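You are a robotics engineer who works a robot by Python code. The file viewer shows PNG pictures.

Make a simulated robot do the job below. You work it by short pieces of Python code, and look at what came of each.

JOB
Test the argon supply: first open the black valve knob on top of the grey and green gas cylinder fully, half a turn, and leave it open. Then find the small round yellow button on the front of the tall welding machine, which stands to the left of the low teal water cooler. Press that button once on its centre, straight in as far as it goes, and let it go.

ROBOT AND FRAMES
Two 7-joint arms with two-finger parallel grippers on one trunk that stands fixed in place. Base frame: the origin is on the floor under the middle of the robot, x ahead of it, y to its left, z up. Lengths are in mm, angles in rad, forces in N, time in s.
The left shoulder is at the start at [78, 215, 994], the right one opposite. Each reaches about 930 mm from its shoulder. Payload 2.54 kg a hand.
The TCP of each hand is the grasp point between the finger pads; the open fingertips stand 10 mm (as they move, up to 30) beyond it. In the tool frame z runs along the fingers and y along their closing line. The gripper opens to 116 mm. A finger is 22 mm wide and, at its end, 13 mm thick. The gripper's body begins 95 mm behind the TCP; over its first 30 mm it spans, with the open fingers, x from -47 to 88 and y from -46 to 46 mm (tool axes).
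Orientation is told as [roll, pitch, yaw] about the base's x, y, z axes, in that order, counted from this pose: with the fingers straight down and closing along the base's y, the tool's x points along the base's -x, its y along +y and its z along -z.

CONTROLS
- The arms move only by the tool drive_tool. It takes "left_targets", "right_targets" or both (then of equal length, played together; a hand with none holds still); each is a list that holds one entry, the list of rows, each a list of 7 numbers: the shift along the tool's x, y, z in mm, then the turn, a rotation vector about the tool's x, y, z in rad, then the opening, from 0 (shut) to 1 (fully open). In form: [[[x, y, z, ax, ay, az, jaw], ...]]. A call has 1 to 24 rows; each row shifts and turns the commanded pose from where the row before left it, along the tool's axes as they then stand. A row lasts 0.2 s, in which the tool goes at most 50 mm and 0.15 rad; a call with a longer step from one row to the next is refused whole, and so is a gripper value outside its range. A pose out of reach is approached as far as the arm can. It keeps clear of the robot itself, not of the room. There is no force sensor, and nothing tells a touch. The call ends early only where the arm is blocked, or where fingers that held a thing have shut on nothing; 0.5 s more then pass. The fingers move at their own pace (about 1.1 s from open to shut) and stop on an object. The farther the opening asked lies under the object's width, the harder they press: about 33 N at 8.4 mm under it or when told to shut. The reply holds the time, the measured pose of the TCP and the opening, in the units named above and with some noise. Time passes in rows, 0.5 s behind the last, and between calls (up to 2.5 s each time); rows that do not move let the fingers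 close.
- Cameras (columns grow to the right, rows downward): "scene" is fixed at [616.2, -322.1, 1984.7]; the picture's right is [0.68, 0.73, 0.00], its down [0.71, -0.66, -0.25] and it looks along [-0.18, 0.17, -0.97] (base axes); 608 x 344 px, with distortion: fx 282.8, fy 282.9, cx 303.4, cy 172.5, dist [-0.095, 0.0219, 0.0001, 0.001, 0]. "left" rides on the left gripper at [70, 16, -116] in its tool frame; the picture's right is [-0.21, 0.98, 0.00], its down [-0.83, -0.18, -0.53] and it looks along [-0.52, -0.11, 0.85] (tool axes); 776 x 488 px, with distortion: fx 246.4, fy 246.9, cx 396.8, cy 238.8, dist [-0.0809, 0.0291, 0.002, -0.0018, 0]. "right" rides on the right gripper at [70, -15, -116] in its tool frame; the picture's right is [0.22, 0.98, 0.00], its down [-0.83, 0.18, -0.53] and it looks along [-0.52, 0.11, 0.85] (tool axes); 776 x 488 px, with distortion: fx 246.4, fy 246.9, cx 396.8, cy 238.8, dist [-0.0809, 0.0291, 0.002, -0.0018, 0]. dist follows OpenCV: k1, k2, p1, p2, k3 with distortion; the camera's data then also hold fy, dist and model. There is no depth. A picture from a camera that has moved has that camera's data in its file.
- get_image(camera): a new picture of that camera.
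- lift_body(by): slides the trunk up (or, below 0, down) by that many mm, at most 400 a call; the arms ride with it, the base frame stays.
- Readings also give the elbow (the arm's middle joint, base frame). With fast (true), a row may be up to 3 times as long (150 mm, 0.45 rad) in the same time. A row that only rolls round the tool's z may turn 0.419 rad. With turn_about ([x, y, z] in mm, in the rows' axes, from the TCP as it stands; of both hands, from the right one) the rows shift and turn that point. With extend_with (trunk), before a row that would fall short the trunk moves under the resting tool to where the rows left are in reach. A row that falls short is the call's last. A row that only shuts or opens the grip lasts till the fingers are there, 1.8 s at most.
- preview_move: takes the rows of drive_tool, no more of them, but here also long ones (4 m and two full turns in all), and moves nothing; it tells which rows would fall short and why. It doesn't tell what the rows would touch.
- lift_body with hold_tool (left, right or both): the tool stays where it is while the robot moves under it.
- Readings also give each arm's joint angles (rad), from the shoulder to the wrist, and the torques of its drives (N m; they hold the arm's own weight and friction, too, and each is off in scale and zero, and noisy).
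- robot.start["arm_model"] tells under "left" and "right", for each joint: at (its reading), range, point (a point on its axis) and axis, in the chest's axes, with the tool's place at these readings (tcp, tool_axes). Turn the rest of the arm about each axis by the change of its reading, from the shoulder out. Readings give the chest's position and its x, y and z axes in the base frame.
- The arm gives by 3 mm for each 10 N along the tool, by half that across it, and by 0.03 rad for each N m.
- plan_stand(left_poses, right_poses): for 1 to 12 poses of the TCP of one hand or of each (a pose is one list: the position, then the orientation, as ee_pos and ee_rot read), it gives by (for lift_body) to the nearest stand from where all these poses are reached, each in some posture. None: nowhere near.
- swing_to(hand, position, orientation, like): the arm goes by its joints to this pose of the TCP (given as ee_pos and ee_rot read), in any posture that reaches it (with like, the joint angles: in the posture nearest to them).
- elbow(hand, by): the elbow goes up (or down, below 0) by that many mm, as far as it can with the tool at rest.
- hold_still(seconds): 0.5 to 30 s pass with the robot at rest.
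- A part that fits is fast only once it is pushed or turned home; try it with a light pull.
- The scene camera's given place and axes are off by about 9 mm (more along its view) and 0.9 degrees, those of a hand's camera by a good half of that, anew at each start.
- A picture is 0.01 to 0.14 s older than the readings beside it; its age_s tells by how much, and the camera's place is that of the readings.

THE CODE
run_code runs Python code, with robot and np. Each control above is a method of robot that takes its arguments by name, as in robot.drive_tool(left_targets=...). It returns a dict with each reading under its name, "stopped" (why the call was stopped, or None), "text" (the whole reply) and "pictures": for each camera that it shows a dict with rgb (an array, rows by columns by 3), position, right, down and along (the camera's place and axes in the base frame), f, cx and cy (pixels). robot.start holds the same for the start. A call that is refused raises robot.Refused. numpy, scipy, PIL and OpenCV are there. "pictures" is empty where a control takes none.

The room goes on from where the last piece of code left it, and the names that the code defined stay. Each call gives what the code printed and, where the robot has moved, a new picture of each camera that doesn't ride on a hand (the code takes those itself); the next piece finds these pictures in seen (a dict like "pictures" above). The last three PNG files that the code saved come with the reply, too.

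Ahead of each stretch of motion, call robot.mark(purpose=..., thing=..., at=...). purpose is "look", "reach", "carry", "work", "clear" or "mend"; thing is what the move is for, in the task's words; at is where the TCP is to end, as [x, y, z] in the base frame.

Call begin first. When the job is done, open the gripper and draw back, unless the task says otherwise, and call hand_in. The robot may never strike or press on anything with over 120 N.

Request:
begin()

```text
The code runs in /workdir/runs/start0.
time_s: 0.0
left_ee_pos: [379.3, 144.8, 1239.9]
left_ee_rot: [0.001, 0.0, 0.001]
left_grip_width: 116.0
left_joint angles: [2.95, 0.412, -2.211, 1.311, -0.443, 2.011, -2.407]
left_joint torques: [8.31, -1.59, 3.0, -6.2, 0.12, -0.11, 0.0]
left_elbow: [151.9, 339.4, 1315.7]
right_ee_pos: [392.7, -106.4, 1213.4]
right_ee_rot: [0.003, -0.001, -0.001]
right_grip_width: 115.9
right_joint angles: [2.723, 0.447, -1.871, 1.356, -0.593, 2.011, -2.166]
right_joint torques: [9.69, -0.99, 4.57, -5.36, -0.08, -0.11, -0.12]
right_elbow: [214.8, -350.8, 1290.2]
trunk travel left (down, up): [-231.0, 58.0]
chest position: [47.0, 0.1, 993.8]
chest axes: [[1.0, -0.0002, 0.0], [0.0002, 1.0, 0.0], [0.0, 0.0, 1.0]]
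at 0 s; pictures: scene
```

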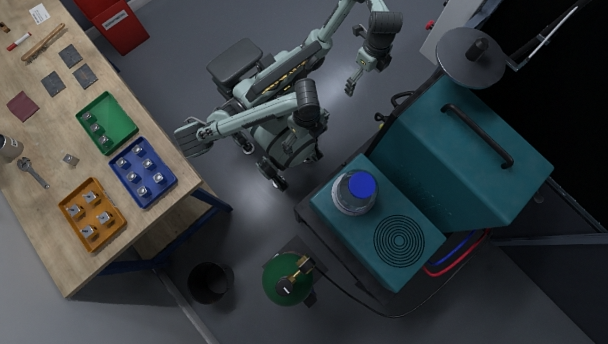

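```python
from PIL import Image
import cv2, json
print(robot.start.keys())
print(robot.start['text'])
print(json.dumps(robot.start['arm_model'], default=str))
P={}
for c in ['scene','left','right']:
    r=robot.get_image(camera=c)
    p=r['pictures'][c]; P[c]=p
    print(c,{k:v for k,v in p.items() if k!='rgb'})
    im=Image.fromarray(p['rgb'])
    s=3 if c=='scene' else 2
    im.resize((im.width*s,im.height*s),Image.LANCZOS).save(f'{c}.png')
```

```text
dict_keys(['stopped', 'text', 'time_s', 'left_ee_pos', 'left_ee_rot', 'left_grip_width', 'left_joint angles', 'left_joint torques', 'left_elbow', 'right_ee_pos', 'right_ee_rot', 'right_grip_width', 'right_joint angles', 'right_joint torques', 'right_elbow', 'trunk travel left (down, up)', 'chest position', 'chest axes', 'pictures', 'arm_model'])
time_s: 0.0
left_ee_pos: [379.3, 144.8, 1239.9]
left_ee_rot: [0.001, 0.0, 0.001]
left_grip_width: 116.0
left_joint angles: [2.95, 0.412, -2.211, 1.311, -0.443, 2.011, -2.407]
left_joint torques: [8.31, -1.59, 3.0, -6.2, 0.12, -0.11, 0.0]
left_elbow: [151.9, 339.4, 1315.7]
right_ee_pos: [392.7, -106.4, 1213.4]
right_ee_rot: [0.003, -0.001, -0.001]
right_grip_width: 115.9
right_joint angles: [2.723, 0.447, -1.871, 1.356, -0.593, 2.011, -2.166]
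right_joint torques: [9.69, -0.99, 4.57, -5.36, -0.08, -0.11, -0.12]
right_elbow: [214.8, -350.8, 1290.2]
trunk travel left (down, up): [-231.0, 58.0]
chest position: [47.0, 0.1, 993.8]
chest axes: [[1.0, -0.0002, 0.0], [0.0002, 1.0, 0.0], [0.0, 0.0, 1.0]]
{"left": {"at": [2.94908, 0.41207, -2.21098, 1.31074, -0.44331, 2.00992, -2.40629], "range": [[-1.15192, 2.96706], [-0.40143, 2.56563], [-2.56563, 2.56563], [0.03491, 2.51327], [-2.86234, 2.86234], [-2.00713, 2.00713], [-3.00197, 3.00197]], "point": [[30.0, 150.6, 0.0], [30.0, 215.0, 0.0], [48.4, 257.0, 94.4], [104.3, 340.5, 318.8], [177.4, 285.9, 381.4], [332.5, 145.5, 479.8], [332.6, 145.5, 424.8]], "axis": [[0.0, -1.0, 0.0], [-0.9815, 0.0, 0.1913], [-0.1753, -0.4005, -0.8994], [0.7414, 0.5474, -0.3882], [-0.6711, 0.6072, -0.4254], [0.6709, 0.7415, 0.0], [-0.0002, 0.0001, 1.0]], "slides": [false, false, false, false, false, false, false], "tcp": [332.6, 145.5, 244.8], "tool_axes": [[-1.0, 0.0001, -0.0002], [0.0001, 1.0, -0.0001], [0.0002, -0.0001, -1.0]]}, "right": {"at": [2.72236, 0.44768, -1.87187, 1.35577, -0.59411, 2.00992, -2.16543], "range": [[-1.15192, 2.96706], [-0.40143, 2.56563], [-2.56563, 2.56563], [0.03491, 2.51327], [-2.86234, 2.86234], [-2.00713, 2.00713], [-3.00197, 3.00197]], "point": [[30.0, -150.6, 0.0], [30.0, -215.0, 0.0], [68.5, -260.4, 86.5], [167.2, -349.3, 293.3], [227.7, -279.9, 354.8], [345.0, -106.8, 453.4], [345.1, -106.8, 398.4]], "axis": [[0.0, -1.0, 0.0], [0.9134, 0.0, -0.407], [0.3669, -0.4328, 0.8234], [-0.8201, 0.2673, 0.5059], [0.5073, 0.7487, 0.4267], [-0.8278, 0.5611, -0.0004], [0.0012, 0.0012, -1.0]], "slides": [false, false, false, false, false, false, false], "tcp": [345.3, -106.5, 218.4], "tool_axes": [[-1.0, 0.0009, -0.0012], [0.0009, 1.0, 0.0012], [0.0012, 0.0012, -1.0]]}}
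scene {'position': array([ 616.2, -322.1, 1984.7]), 'right': array([0.6797, 0.7335, 0.    ]), 'down': array([ 0.7105, -0.6584, -0.2486]), 'along': array([-0.1823,  0.1689, -0.9686]), 'f': 282.8, 'cx': 303.4, 'cy': 172.5, 'fy': 282.9, 'dist': array([-0.095 ,  0.0219,  0.0001,  0.001 ,  0.    ]), 'model': 'radial', 'age_s': 0.117}
left {'position': array([ 309.7,  161.4, 1356.5]), 'right': array([2.149e-01, 9.766e-01, 5.000e-04]), 'down': array([ 0.8249, -0.1817,  0.5353]), 'along': array([ 0.5228, -0.1146, -0.8447]), 'f': 246.4, 'cx': 396.8, 'cy': 238.8, 'fy': 246.9, 'dist': array([-0.0809,  0.0291,  0.002 , -0.0018,  0.    ]), 'model': 'radial', 'age_s': 0.025}
right {'position': array([ 322.5, -122.8, 1328.2]), 'right': array([-0.2122,  0.9772,  0.0023]), 'down': array([0.8254, 0.178 , 0.5358]), 'along': array([ 0.5232,  0.1157, -0.8443]), 'f': 246.4, 'cx': 396.8, 'cy': 238.8, 'fy': 246.9, 'dist': array([-0.0809,  0.0291,  0.002 , -0.0018,  0.    ]), 'model': 'radial', 'age_s': 0.037}
at 0 s; pictures: scene.png, left.png, right.png
```

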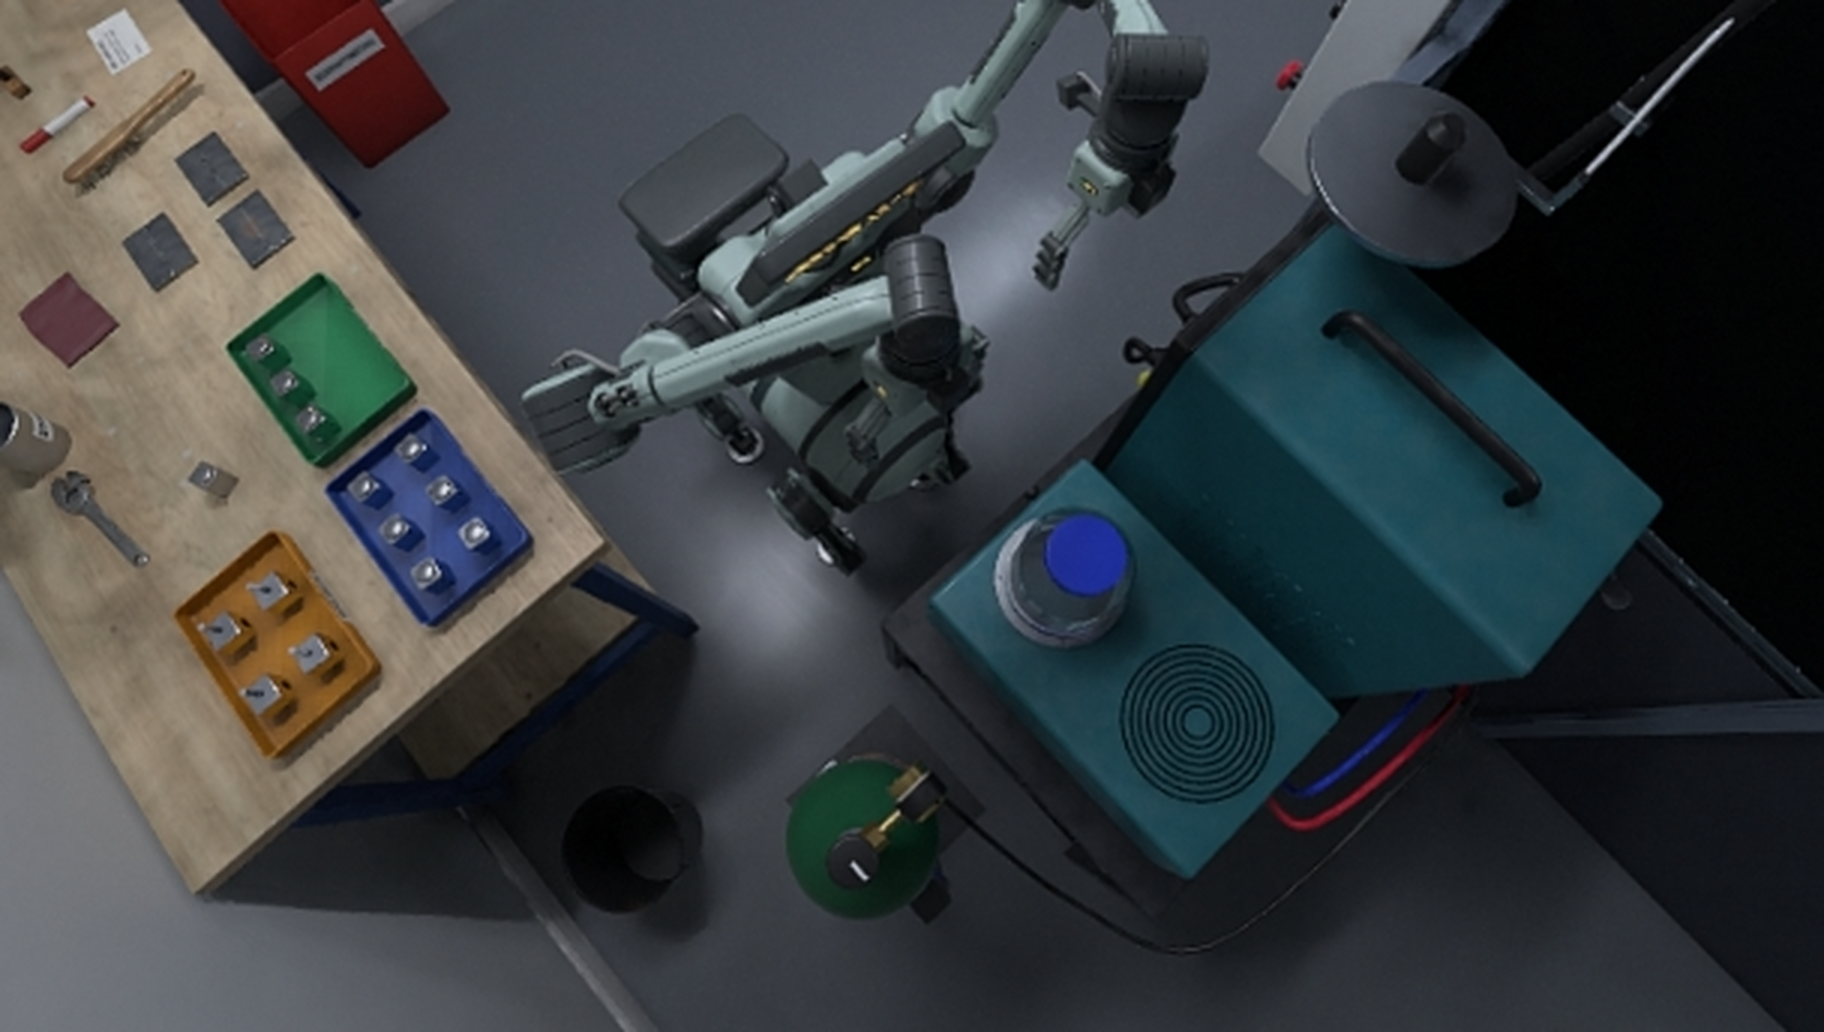

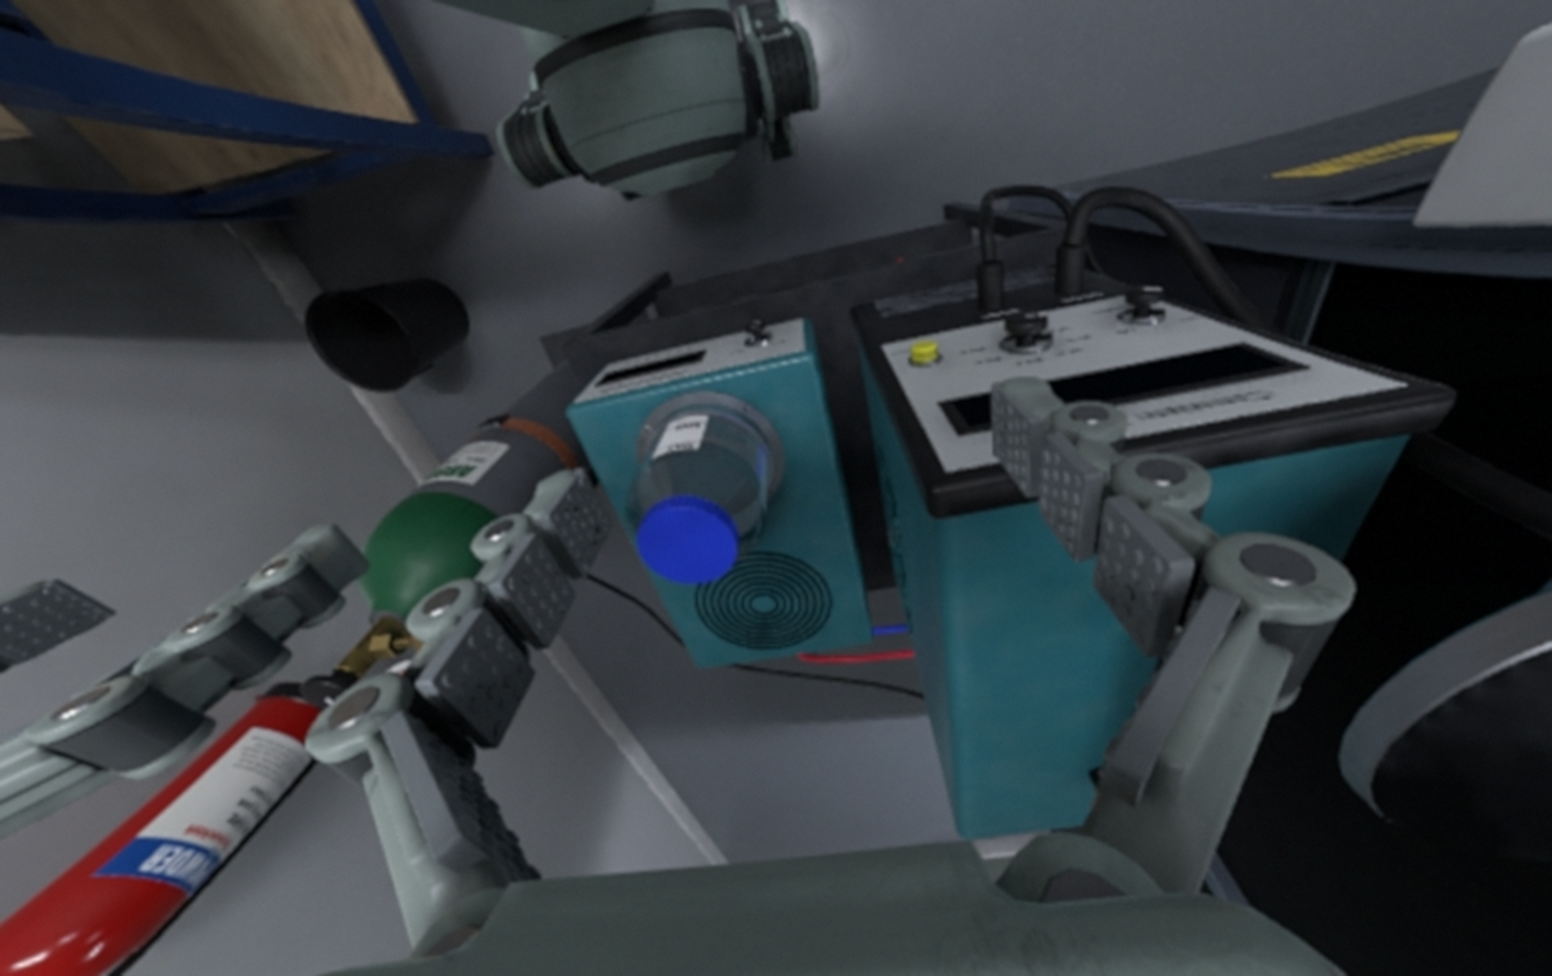

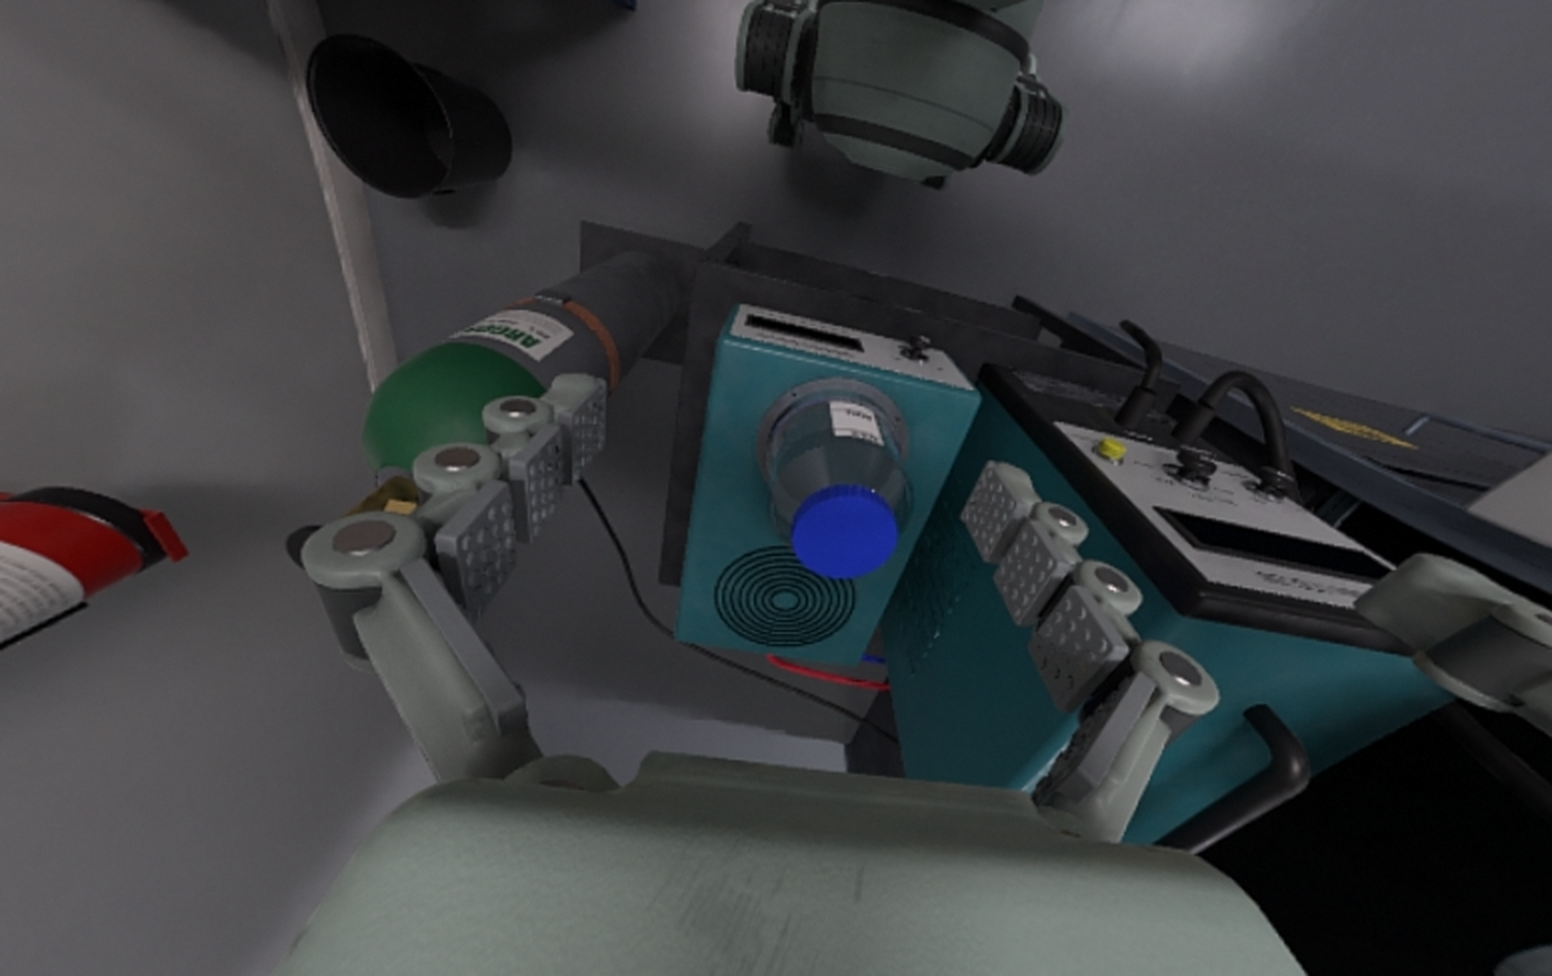

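```python
from scipy.spatial.transform import Rotation as Rot
def grab(c,n=4):
    ps=[robot.get_image(camera=c)['pictures'][c] for _ in range(n)]
    p=dict(ps[-1]); p['rgb']=np.mean([q['rgb'].astype(float) for q in ps],0)
    for k in ['position','right','down','along']:
        p[k]=np.mean([q[k] for q in ps],0)
    return p
def Kmat(p): return np.array([[p['f'],0,p['cx']],[0,p['fy'],p['cy']],[0,0,1.]])
def Rm(p): return np.array([p['right'],p['down'],p['along']]).T
def ray(p,uv):
    n=cv2.undistortPointsIter(np.array([[uv]],float),Kmat(p),np.array(p['dist']),None,None,(3,100,1e-9))[0,0]
    d=Rm(p)@np.array([n[0],n[1],1]); return np.array(p['position']),d/np.linalg.norm(d)
def proj(p,X):
    X=np.atleast_2d(np.array(X,float)); c=(X-p['position'])@Rm(p)
    return cv2.projectPoints(c,np.zeros(3),np.zeros(3),Kmat(p),np.array(p['dist']))[0][:,0]
def tri(obs):
    A=np.zeros((3,3));b=np.zeros(3);rs=[]
    for p,uv in obs:
        o,d=ray(p,uv);M=np.eye(3)-np.outer(d,d);A+=M;b+=M@o;rs.append((o,M))
    X=np.linalg.solve(A,b)
    return X.round(1),[round(float(np.linalg.norm(M@(X-o))),1) for o,M in rs]
def onz(p,uv,z):
    o,d=ray(p,uv);return o+d*(z-o[2])/d[2]
def crop(p,x0,y0,x1,y1,s,name,gamma=0.7,pts=None,step=10):
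    a=np.clip(p['rgb'][y0:y1,x0:x1]/255.,0,1)**gamma*255
    a=cv2.resize(a.astype(np.float32),None,fx=s,fy=s,interpolation=cv2.INTER_CUBIC).clip(0,255).astype(np.uint8).copy()
    for x in range((x0//step+1)*step,x1,step):
        X=int((x-x0+.5)*s);cv2.line(a,(X,0),(X,8),(255,255,0),1);cv2.putText(a,str(x),(X-12,22),0,.4,(255,255,0),1)
    for y in range((y0//step+1)*step,y1,step):
        Y=int((y-y0+.5)*s);cv2.line(a,(0,Y),(8,Y),(255,255,0),1);cv2.putText(a,str(y),(10,Y+4),0,.4,(255,255,0),1)
    if pts is not None:
        for u,v in pts: cv2.circle(a,(int((u-x0+.5)*s),int((v-y0+.5)*s)),2,(255,0,255),-1)
    if name: Image.fromarray(a).save(name)
    return a
S0=grab('scene',8);L0=grab('left',6);R0=grab('right',6)
crop(S0,245,235,335,320,11,'a.png')
crop(L0,420,130,620,260,6,'b.png')
crop(R0,500,180,700,310,6,'c.png')
print('button',tri([(L0,(462,174)),(R0,(555.5,222.5))]))
print('button',tri([(L0,(462,174)),(R0,(555.5,222.5)),(S0,(380,125.5))]))
print('cap',tri([(L0,(343.5,272)),(R0,(422.5,268)),(S0,(362,185))]))
print('knob',tri([(L0,(157,345)),(R0,(155,273)),(S0,(284,287))]))
```

```text
button (array([482.9, 254.5, 888. ]), [1.8, 1.8])
button (array([480.8, 250.2, 890.4]), [3.8, 3.3, 5.5])
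cap (array([605.2, -14.9, 964.2]), [2.6, 4.7, 2.9])
knob (array([ 665. , -462. , 1032.8]), [7.6, 8.3, 7.6])
at 0 s; pictures: a.png, b.png, c.png
```

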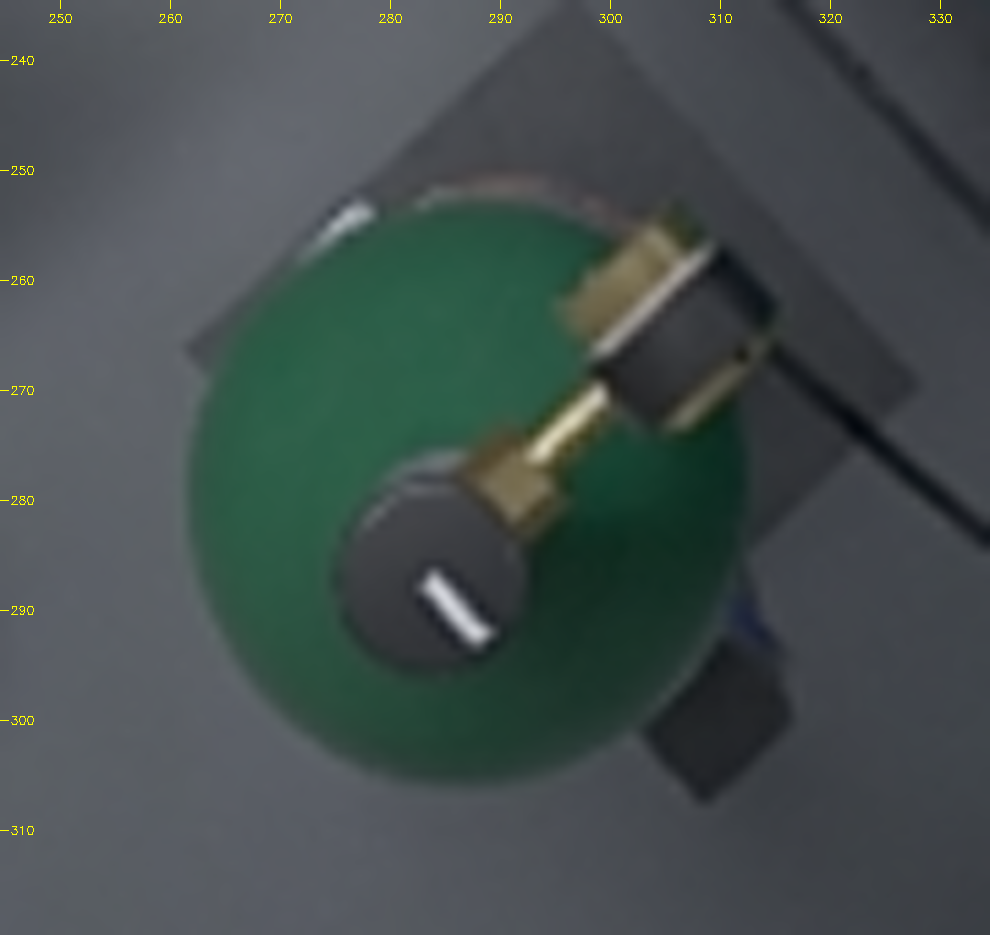

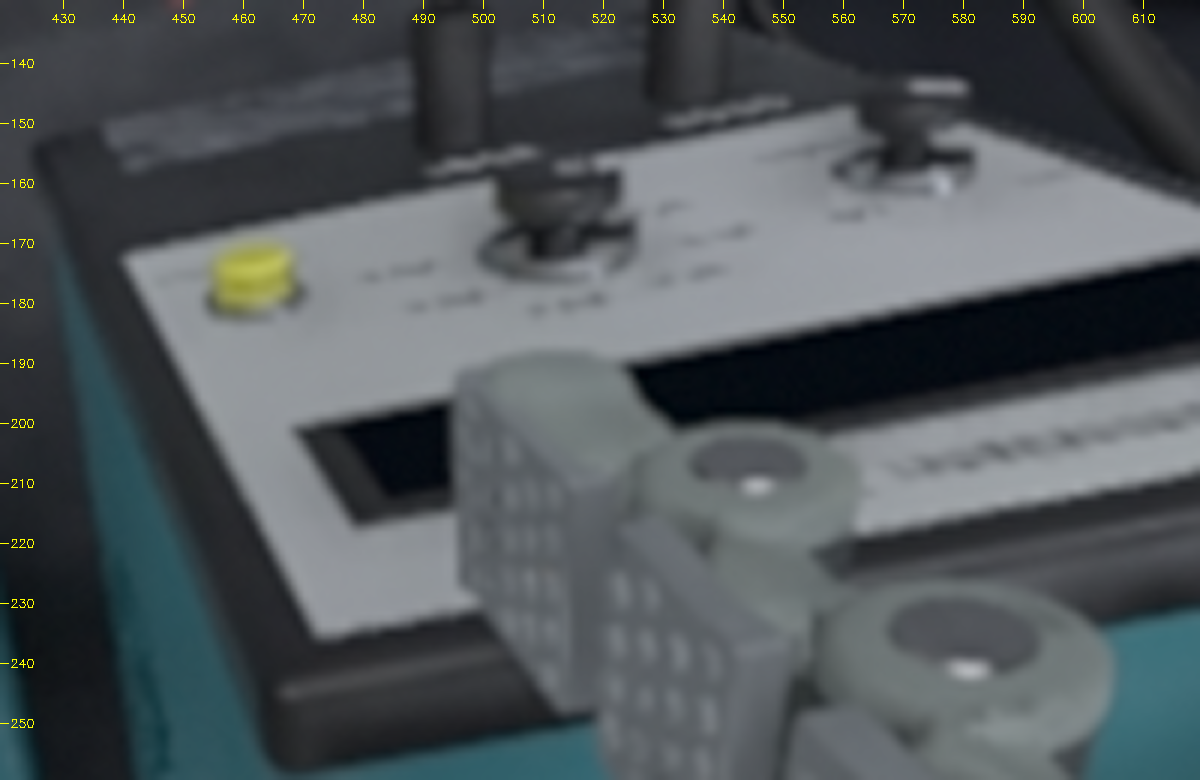

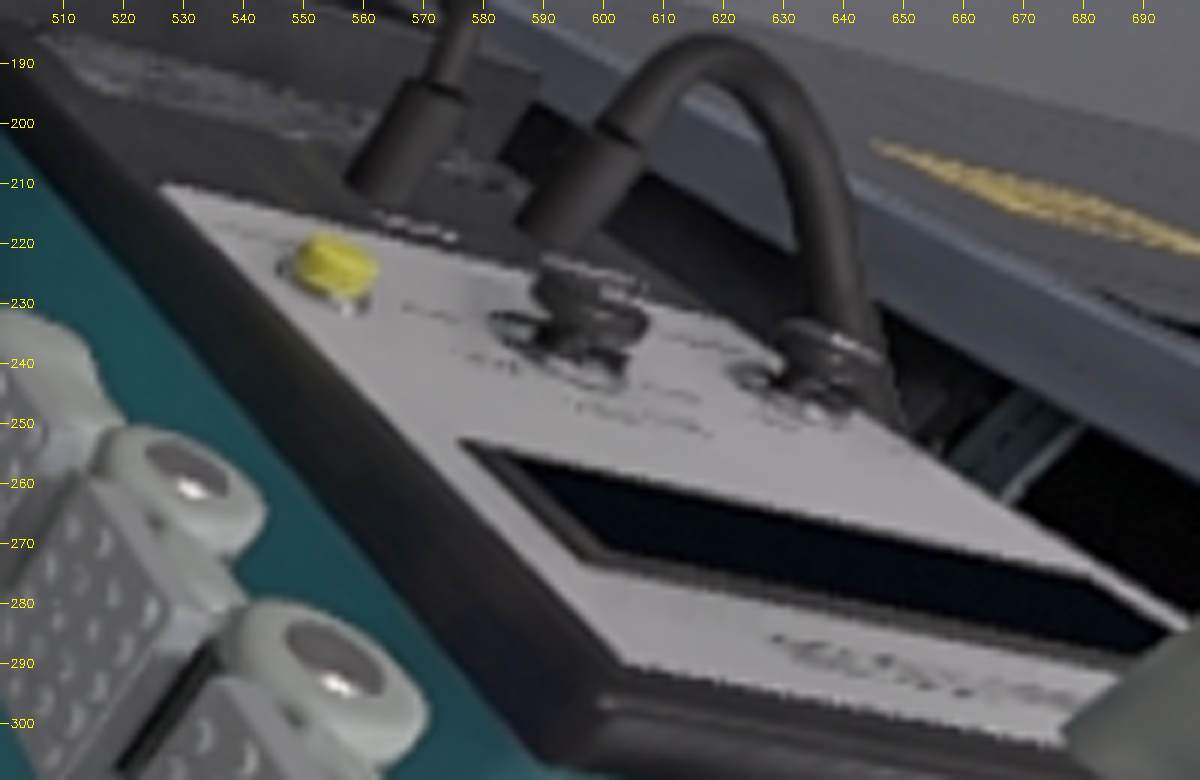

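```python
crop(L0,110,230,290,390,6,'a.png')
crop(R0,130,150,320,310,6,'b.png')
for z in [980,1000,1020,1040,1060,1080,1100,1120]:
    try:
        r=robot.plan_stand(right_poses=[[665,-462,z,0,0,-1.57],[665,-462,z,0,0,0],[665,-462,z,0,0,1.57]])
        print(z,r['text'])
    except Exception as e: print(z,e)
```

```text
980 by: None
1000 by: None
1020 by: None
1040 by: None
1060 by: None
1080 by: None
1100 by: None
1120 by: None
at 0 s; pictures: scene, a.png, b.png
```

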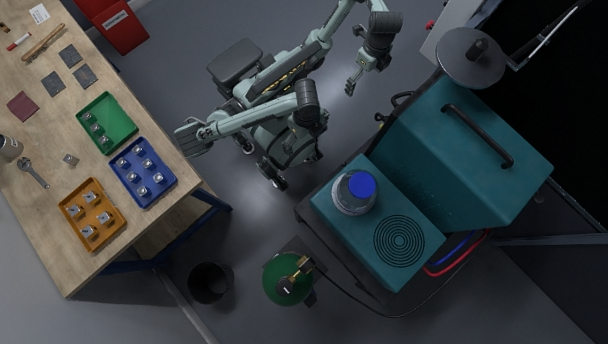

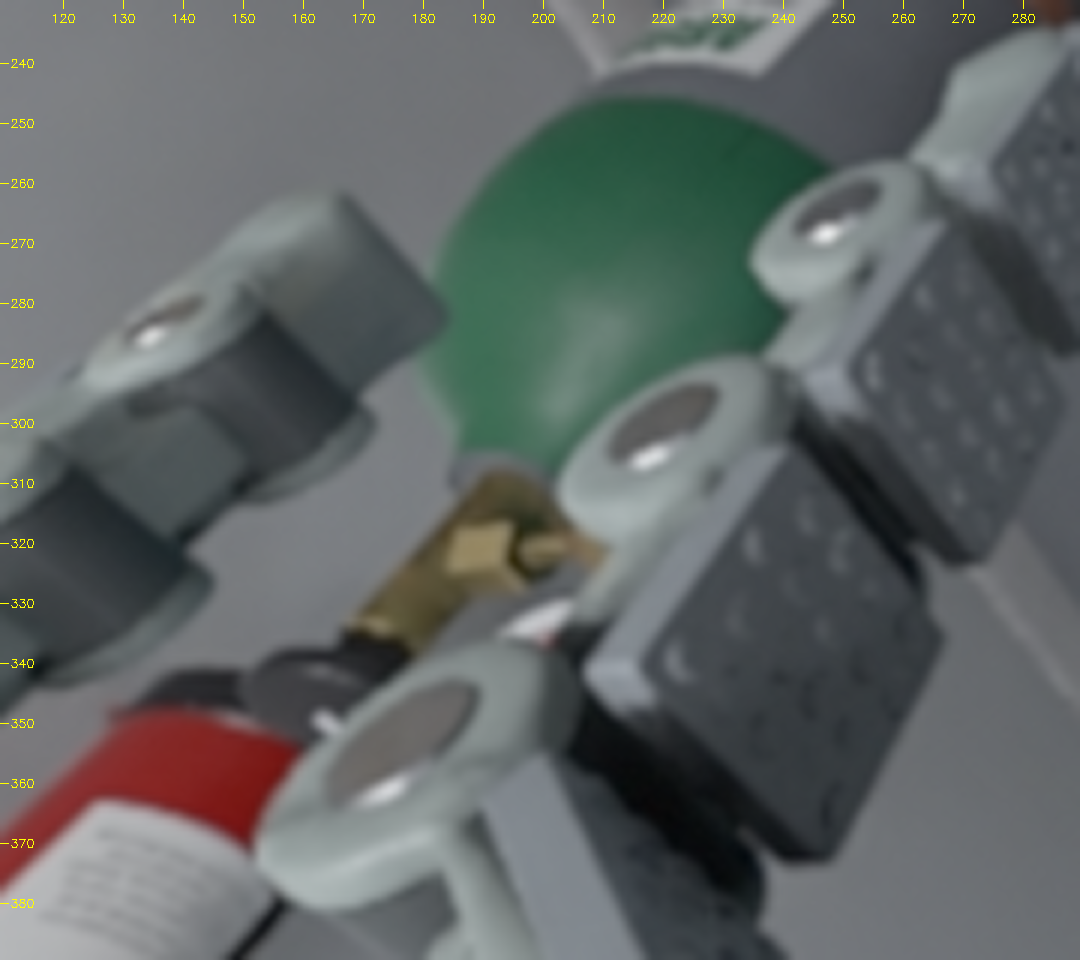

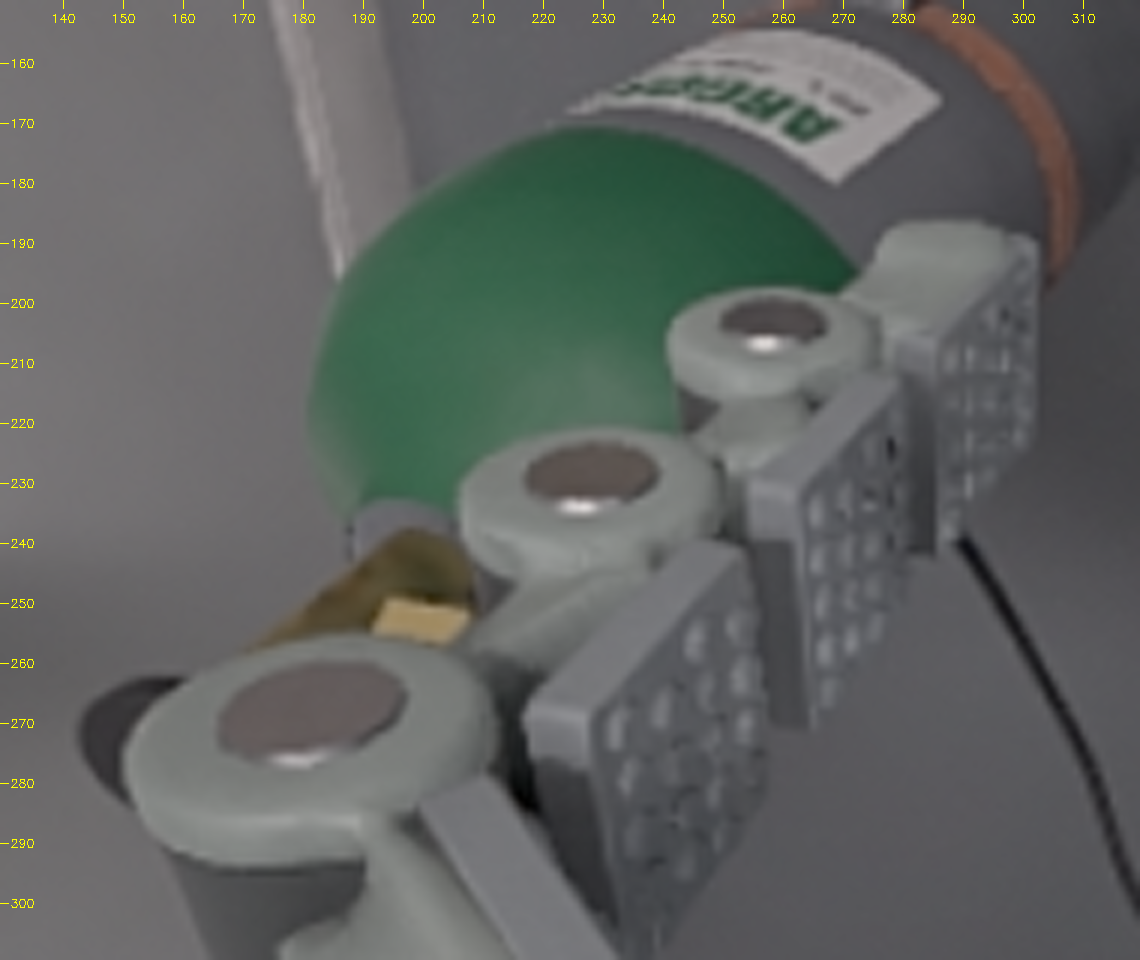

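```python
crop(S0,285,110,465,310,6,'a.png',gamma=.6)
crop(L0,260,120,460,345,5,'b.png',gamma=.6)
crop(R0,280,100,520,345,5,'c.png',gamma=.6)
print('knob',tri([(L0,(162,348.5)),(S0,(283.6,287))]))
from scipy.optimize import least_squares
AM=robot.start['arm_model']
def fk(h,q,chest=np.array([47,0.1,993.8]),allp=False):
    m=AM[h];R=np.eye(3);t=np.zeros(3);pts=[]
    for i in range(7):
        a=np.array(m['axis'][i]);a=a/np.linalg.norm(a);p=np.array(m['point'][i])
        pts.append(R@p+t+chest)
        Ri=Rot.from_rotvec(a*(q[i]-m['at'][i])).as_matrix()
        t=t+R@(p-Ri@p);R=R@Ri
    pos=R@np.array(m['tcp'])+t+chest;Rt=R@np.array(m['tool_axes']).T
    return (pos,Rt,pts) if allp else (pos,Rt)
RD=np.diag([-1.,1,-1])
def rpy2R(r): return Rot.from_euler('xyz',r).as_matrix()@RD
def R2rpy(R): return Rot.from_matrix(R@RD.T).as_euler('xyz')
def ik(h,pos,R,q0,chest=np.array([47,0.1,993.8]),w=1.0):
    rg=np.array(AM[h]['range'])
    q0=np.clip(q0,rg[:,0]+1e-3,rg[:,1]-1e-3)
    def f(q):
        p,Rt=fk(h,q,chest)
        return np.r_[p-pos,300*Rot.from_matrix(Rt@R.T).as_rotvec(),w*(q-q0)]
    s=least_squares(f,q0,bounds=(rg[:,0],rg[:,1]))
    return s.x,np.linalg.norm(s.fun[:3]),np.linalg.norm(s.fun[3:6])/300
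print(fk('right',robot.start['right_joint angles']))
print(fk('left',robot.start['left_joint angles']))
for z in [980,1020,1060]:
  for cz in [993.8,1051]:
    print(z,cz,ik('right',np.array([665,-462,z]),rpy2R([0,0,0]),np.array(robot.start['right_joint angles']),np.array([47,0,cz])))
r=robot.preview_move(right_targets=[[[-272,-356,190,0,0,0,1]]]);print(r['text'])
```

```text
knob (array([ 671.4, -456.9, 1043.5]), [1.4, 1.4])
(array([ 391.59940811, -106.09248324, 1212.43006599]), array([[-1.00000008e+00, -1.25229184e-03,  7.16881560e-04],
       [-1.25346104e-03,  1.00000027e+00,  3.78578045e-04],
       [-7.18435353e-04,  3.76599984e-04, -1.00000111e+00]]))
(array([ 379.11440486,  145.69642007, 1238.8006548 ]), array([[-9.99999486e-01,  1.03796540e-03, -1.92917635e-05],
       [ 1.03797202e-03,  9.99999239e-01,  6.81709263e-04],
       [ 2.00093529e-05,  6.81668862e-04, -9.99999792e-01]]))
980 993.8 (array([ 1.93251785,  0.79022535, -1.56292066,  0.87385917, -1.57031787,
        1.89625396, -3.00197   ]), np.float64(23.828684112507737), np.float64(0.07569879006225542))
980 1051 (array([ 1.84244749,  0.82786694, -1.56387874,  0.92523294, -1.57001786,
        1.81912718, -3.00197   ]), np.float64(16.57696686062636), np.float64(0.05612784436202081))
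1020 993.8 (array([ 1.99449034,  0.76028453, -1.56560531,  0.83303164, -1.57044599,
        1.94326866, -3.00197   ]), np.float64(30.565669417045218), np.float64(0.09287528458608615))
1020 1051 (array([ 1.90555557,  0.80229459, -1.56256993,  0.89033136, -1.57023578,
        1.87425002, -3.00197   ]), np.float64(21.365043632733922), np.float64(0.06919283129123369))
1060 993.8 (array([ 2.05496098,  0.72856695, -1.57035036,  0.78990941, -1.5705588 ,
        1.984342  , -3.00197   ]), np.float64(38.77895289155519), np.float64(0.11287424303524285))
1060 1051 (array([ 1.96800975,  0.77343712, -1.56419706,  0.85095705, -1.57037119,
        1.92376055, -3.00197   ]), np.float64(27.49207913944195), np.float64(0.08514044112935959))
right hand would fall short: row 1 (row 1: joint 6, 7 at its end (1 is at the shoulder); short by 74.0 mm and 0.0 rad; another posture of the arm reaches the last pose; with extend_with the robot looks for a place from which the rows are in reach)
at 0 s; pictures: scene, a.png, b.png, c.png
```

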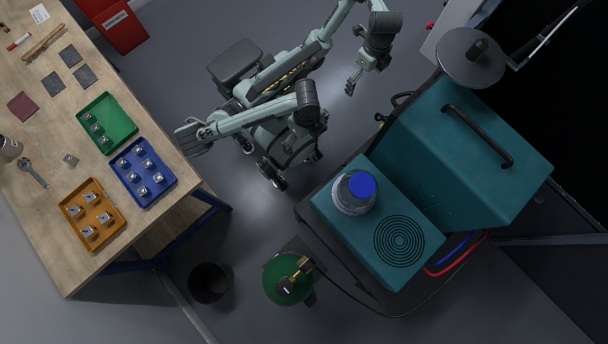

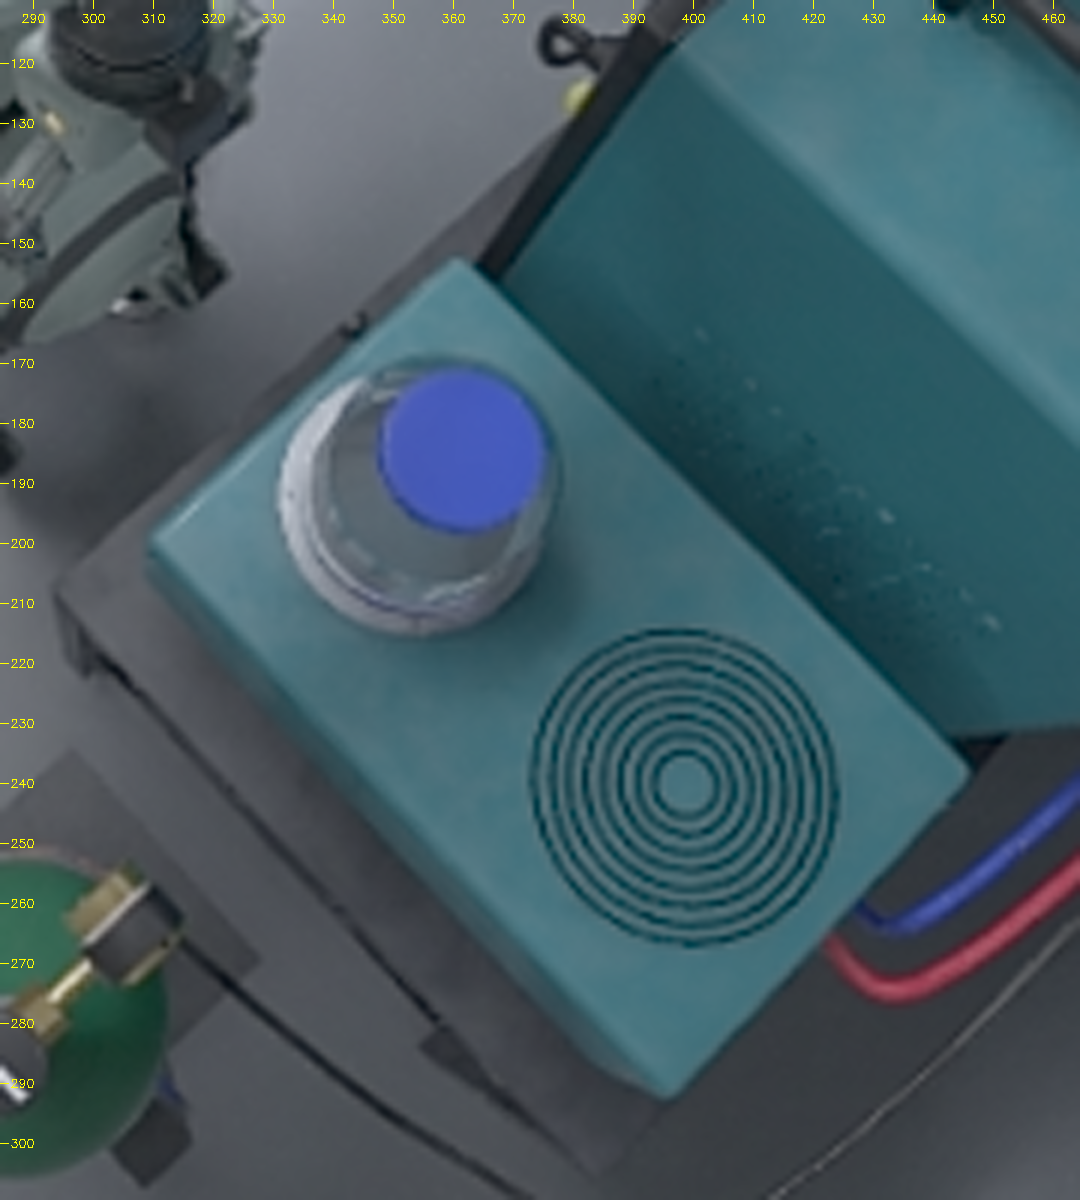

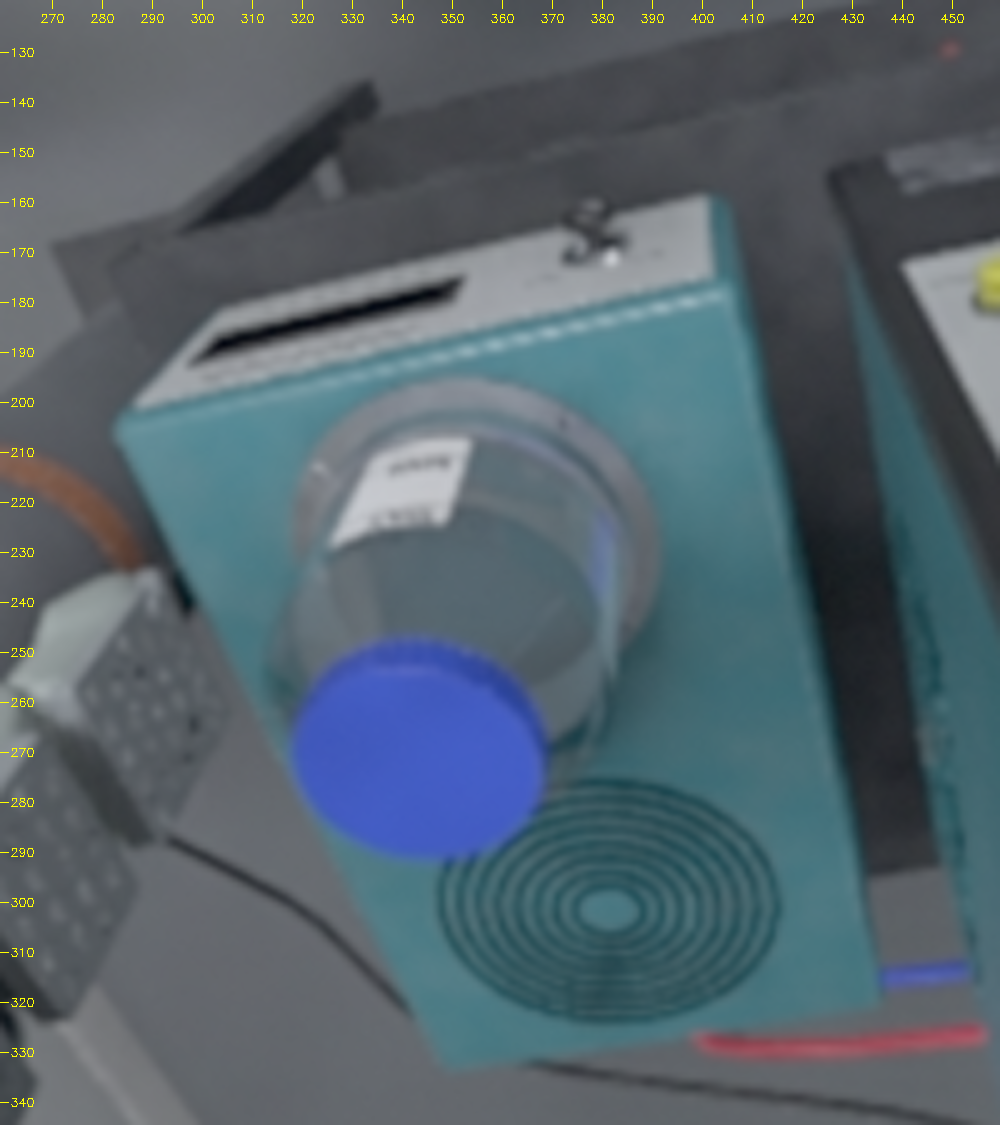

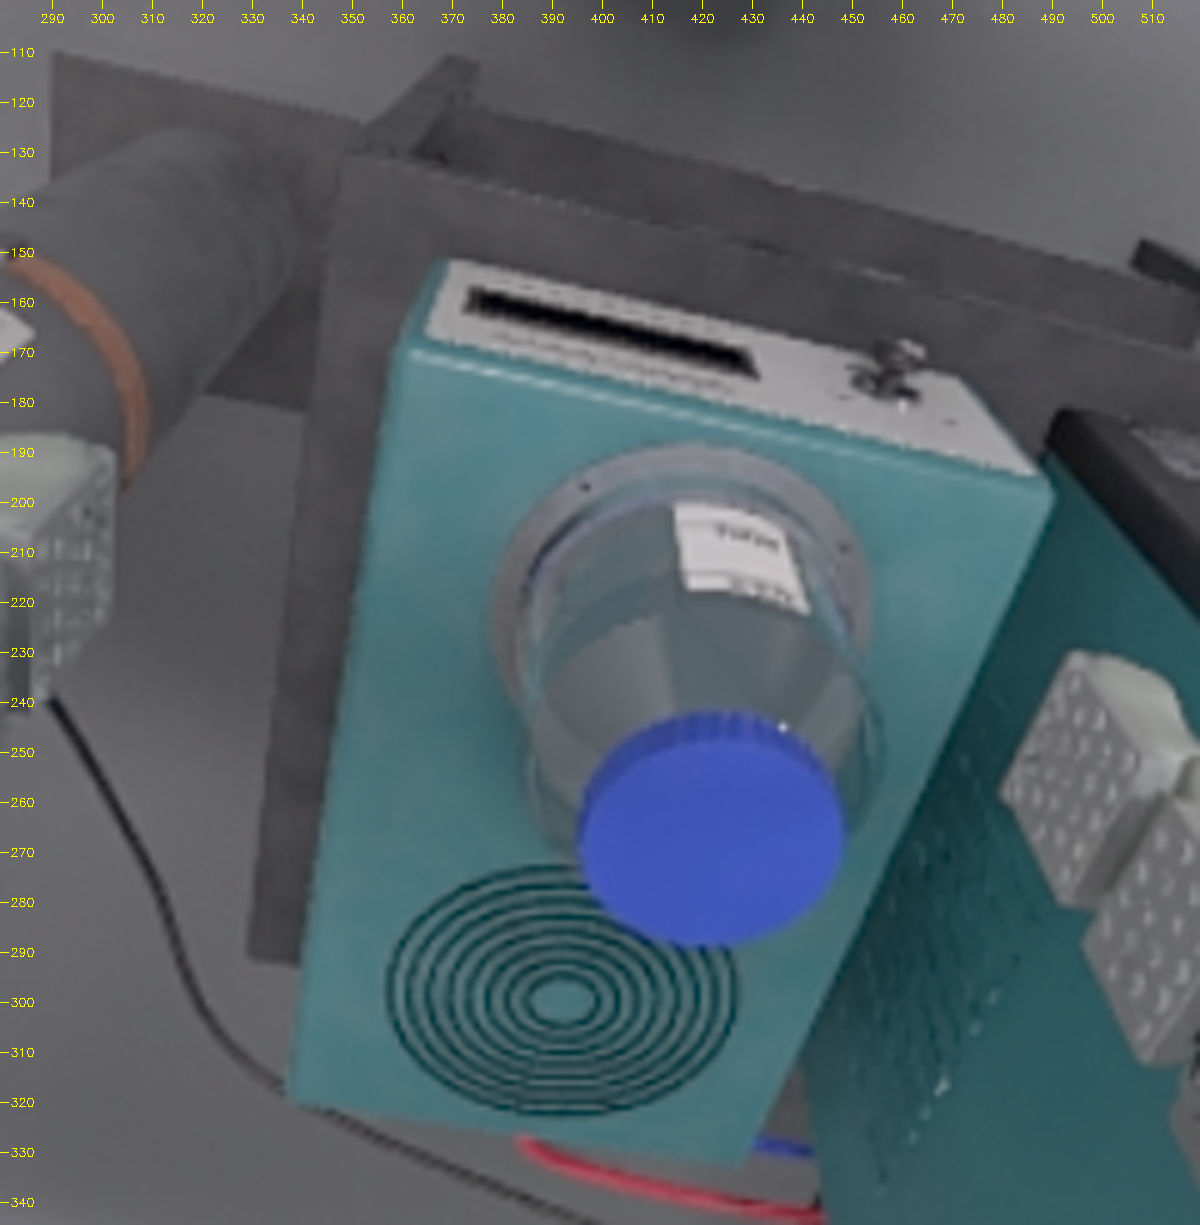

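```python
def adj(p,d):
    q=dict(p);R=Rm(p);U,_,V=np.linalg.svd(R);R=U@V
    q['position']=p['position']+R@d[:3];R2=R@Rot.from_rotvec(d[3:]).as_matrix()
    q['right'],q['down'],q['along']=R2.T;return q
S0['cam']='scene';L0['cam']='left';R0['cam']='right'
OBS={
'fan':[(S0,(398.8,240.3)),(L0,(381.3,301.4)),(R0,(392.1,299.6))],
'cap':[(S0,(361.8,184.2)),(L0,(343.3,271.5)),(R0,(421.9,268.3))],
'c1':[(S0,(309.8,200)),(L0,(283.5,205.5)),(R0,(360,169.3))],
'c2':[(S0,(361,152.3)),(L0,(406.5,177.5)),(R0,(490,197.5))],
'c3':[(S0,(446.5,238)),(L0,(436,320.5)),(R0,(429,332.5))],
'c4':[(S0,(396,293)),(L0,(348.5,334)),(R0,(337,319.5))],
'lab1':[(L0,(353.8,207)),(R0,(435,204))],
'lab2':[(L0,(325.5,229)),(R0,(417,217.3))],
'lab3':[(L0,(348.8,224.2)),(R0,(441.5,222))],
'p1':[(L0,(439.7,172)),(R0,(525.5,210.2))],
'p2':[(L0,(472,236.2)),(R0,(603,290))],
'd1':[(L0,(468.3,200.8)),(R0,(575,252.3))],
'd2':[(L0,(478.8,217)),(R0,(596.5,273.5))],
'btn':[(L0,(461.5,173)),(R0,(556.5,222)),(S0,(380.3,125.5))],
'knob':[(L0,(162,348.5)),(S0,(283.6,287))],
'plate':[(L0,(270,168.5)),(R0,(289.8,109.7)),(S0,(261.2,266.3))],
}
def BA(OBS,extra=None,verbose=True):
    names=list(OBS);X0=np.array([tri(OBS[n])[0] for n in names]);cams=['scene','left','right']
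    sig=np.array([[6,6,9,.009,.009,.009],[3,3,4.5,.0055,.0055,.0055],[3,3,4.5,.0055,.0055,.0055]])
    def f(x):
        D=x[:18].reshape(3,6)*sig;X=x[18:].reshape(-1,3);res=[x[:18]]
        for n,Xi in zip(names,X):
            for p,uv in OBS[n]:
                res.append((proj(adj(p,D[cams.index(p['cam'])]),Xi)[0]-uv)/0.6)
        if extra: res.append(extra(dict(zip(names,X))))
        return np.concatenate(res)
    s=least_squares(f,np.r_[np.zeros(18),X0.ravel()],loss='soft_l1',f_scale=2)
    D=dict(zip(cams,s.x[:18].reshape(3,6)*sig));X=dict(zip(names,s.x[18:].reshape(-1,3)))
    if verbose:
        for c in cams: print(c,D[c][:3].round(1),np.degrees(D[c][3:]).round(2))
        for n in names: print(n,X[n].round(1),[np.round(proj(adj(p,D[p['cam']]),X[n])[0]-uv,1).tolist() for p,uv in OBS[n]])
    return D,X
np.set_printoptions(suppress=True,linewidth=160)
D,X=BA(OBS)
q0=np.array(robot.start['right_joint angles'])
for z in [1030,1060,1080,1100]:
  for cz in [993.8,1051]:
    q,e,er=ik('right',np.array([670,-458,z]),rpy2R([0,0,-1.57]),q0,np.array([47,0,cz]))
    print(z,cz,q.round(2),round(e,1),round(er,3))
for z in [1030,1060,1080,1100]:
    print(z,robot.plan_stand(right_poses=[[670,-458,z,0,0,-1.57]])['text'])
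```

```text
scene [-1.9 -2.8  1. ] [ 0.14  0.22 -0.2 ]
left [1.2 0.2 4.6] [ 0.27 -0.14  0.32]
right [-0.9  0.1 -3.8] [-0.08  0.1  -0.46]
fan [872.1 -14.5 795.4] [[-0.0, 0.1], [-0.1, 0.1], [0.1, -0.0]]
cap [600.  -12.6 968.5] [[-0.4, 0.1], [0.2, 0.2], [0.1, -0.1]]
c1 [ 495.6 -169.   793.3] [[0.0, -0.3], [0.1, -0.1], [-0.3, 0.1]]
c2 [495.7 144.3 788.7] [[0.0, 0.4], [-0.2, -0.5], [0.1, 0.5]]
c3 [1008.7  144.4  790.8] [[-0.0, -0.2], [0.2, -0.1], [-0.4, 0.1]]
c4 [1009.4 -173.   791.8] [[0.1, -0.0], [-0.1, -0.2], [-0.0, 0.1]]
lab1 [527.5  10.4 823.2] [[-0.0, -0.2], [-0.0, 0.2]]
lab2 [527.  -38.  909.3] [[-0.0, -0.2], [-0.0, 0.2]]
lab3 [527.9  12.3 906.7] [[-0.1, -0.4], [-0.1, 0.4]]
p1 [490.  218.8 826.8] [[0.1, 0.8], [0.2, -0.9]]
p2 [ 493.2  220.5 1085.3] [[-0.0, -0.3], [-0.1, 0.3]]
d1 [491.2 240.3 987.7] [[0.0, 0.1], [0.0, -0.1]]
d2 [ 491.5  241.  1044.7] [[0.0, 0.2], [0.0, -0.2]]
btn [477.3 252.  893.8] [[-0.0, 0.4], [0.1, -0.5], [0.3, -0.2]]
knob [ 668.1 -452.8 1039.1] [[0.1, 0.0], [-0.1, -0.0]]
plate [ 529.4 -620.8  -11.1] [[-0.3, -0.1], [0.2, 0.0], [0.2, 0.2]]
1030 993.8 [ 2.04  0.4  -2.28  0.12 -1.02  1.93 -1.9 ] 3.0 0.007
1030 1051 [ 2.12  0.57 -2.34  0.54 -0.96  1.74 -1.72] 0.0 0.0
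1060 993.8 [ 2.08  0.4  -2.22  0.12 -1.09  1.96 -1.9 ] 11.2 0.027
1060 1051 [ 2.09  0.5  -2.32  0.37 -0.97  1.83 -1.8 ] 0.0 0.0
1080 993.8 [ 2.11  0.39 -2.17  0.12 -1.15  1.98 -1.9 ] 17.0 0.04
1080 1051 [ 2.03  0.4  -2.29  0.12 -1.    1.93 -1.9 ] 1.2 0.003
1100 993.8 [ 2.13  0.39 -2.14  0.12 -1.18  1.99 -1.9 ] 23.3 0.055
1100 1051 [ 2.06  0.4  -2.26  0.12 -1.04  1.95 -1.9 ] 6.4 0.015
1030 by: None
1060 by: None
1080 by: None
1100 by: None
at 0 s; pictures: scene
```

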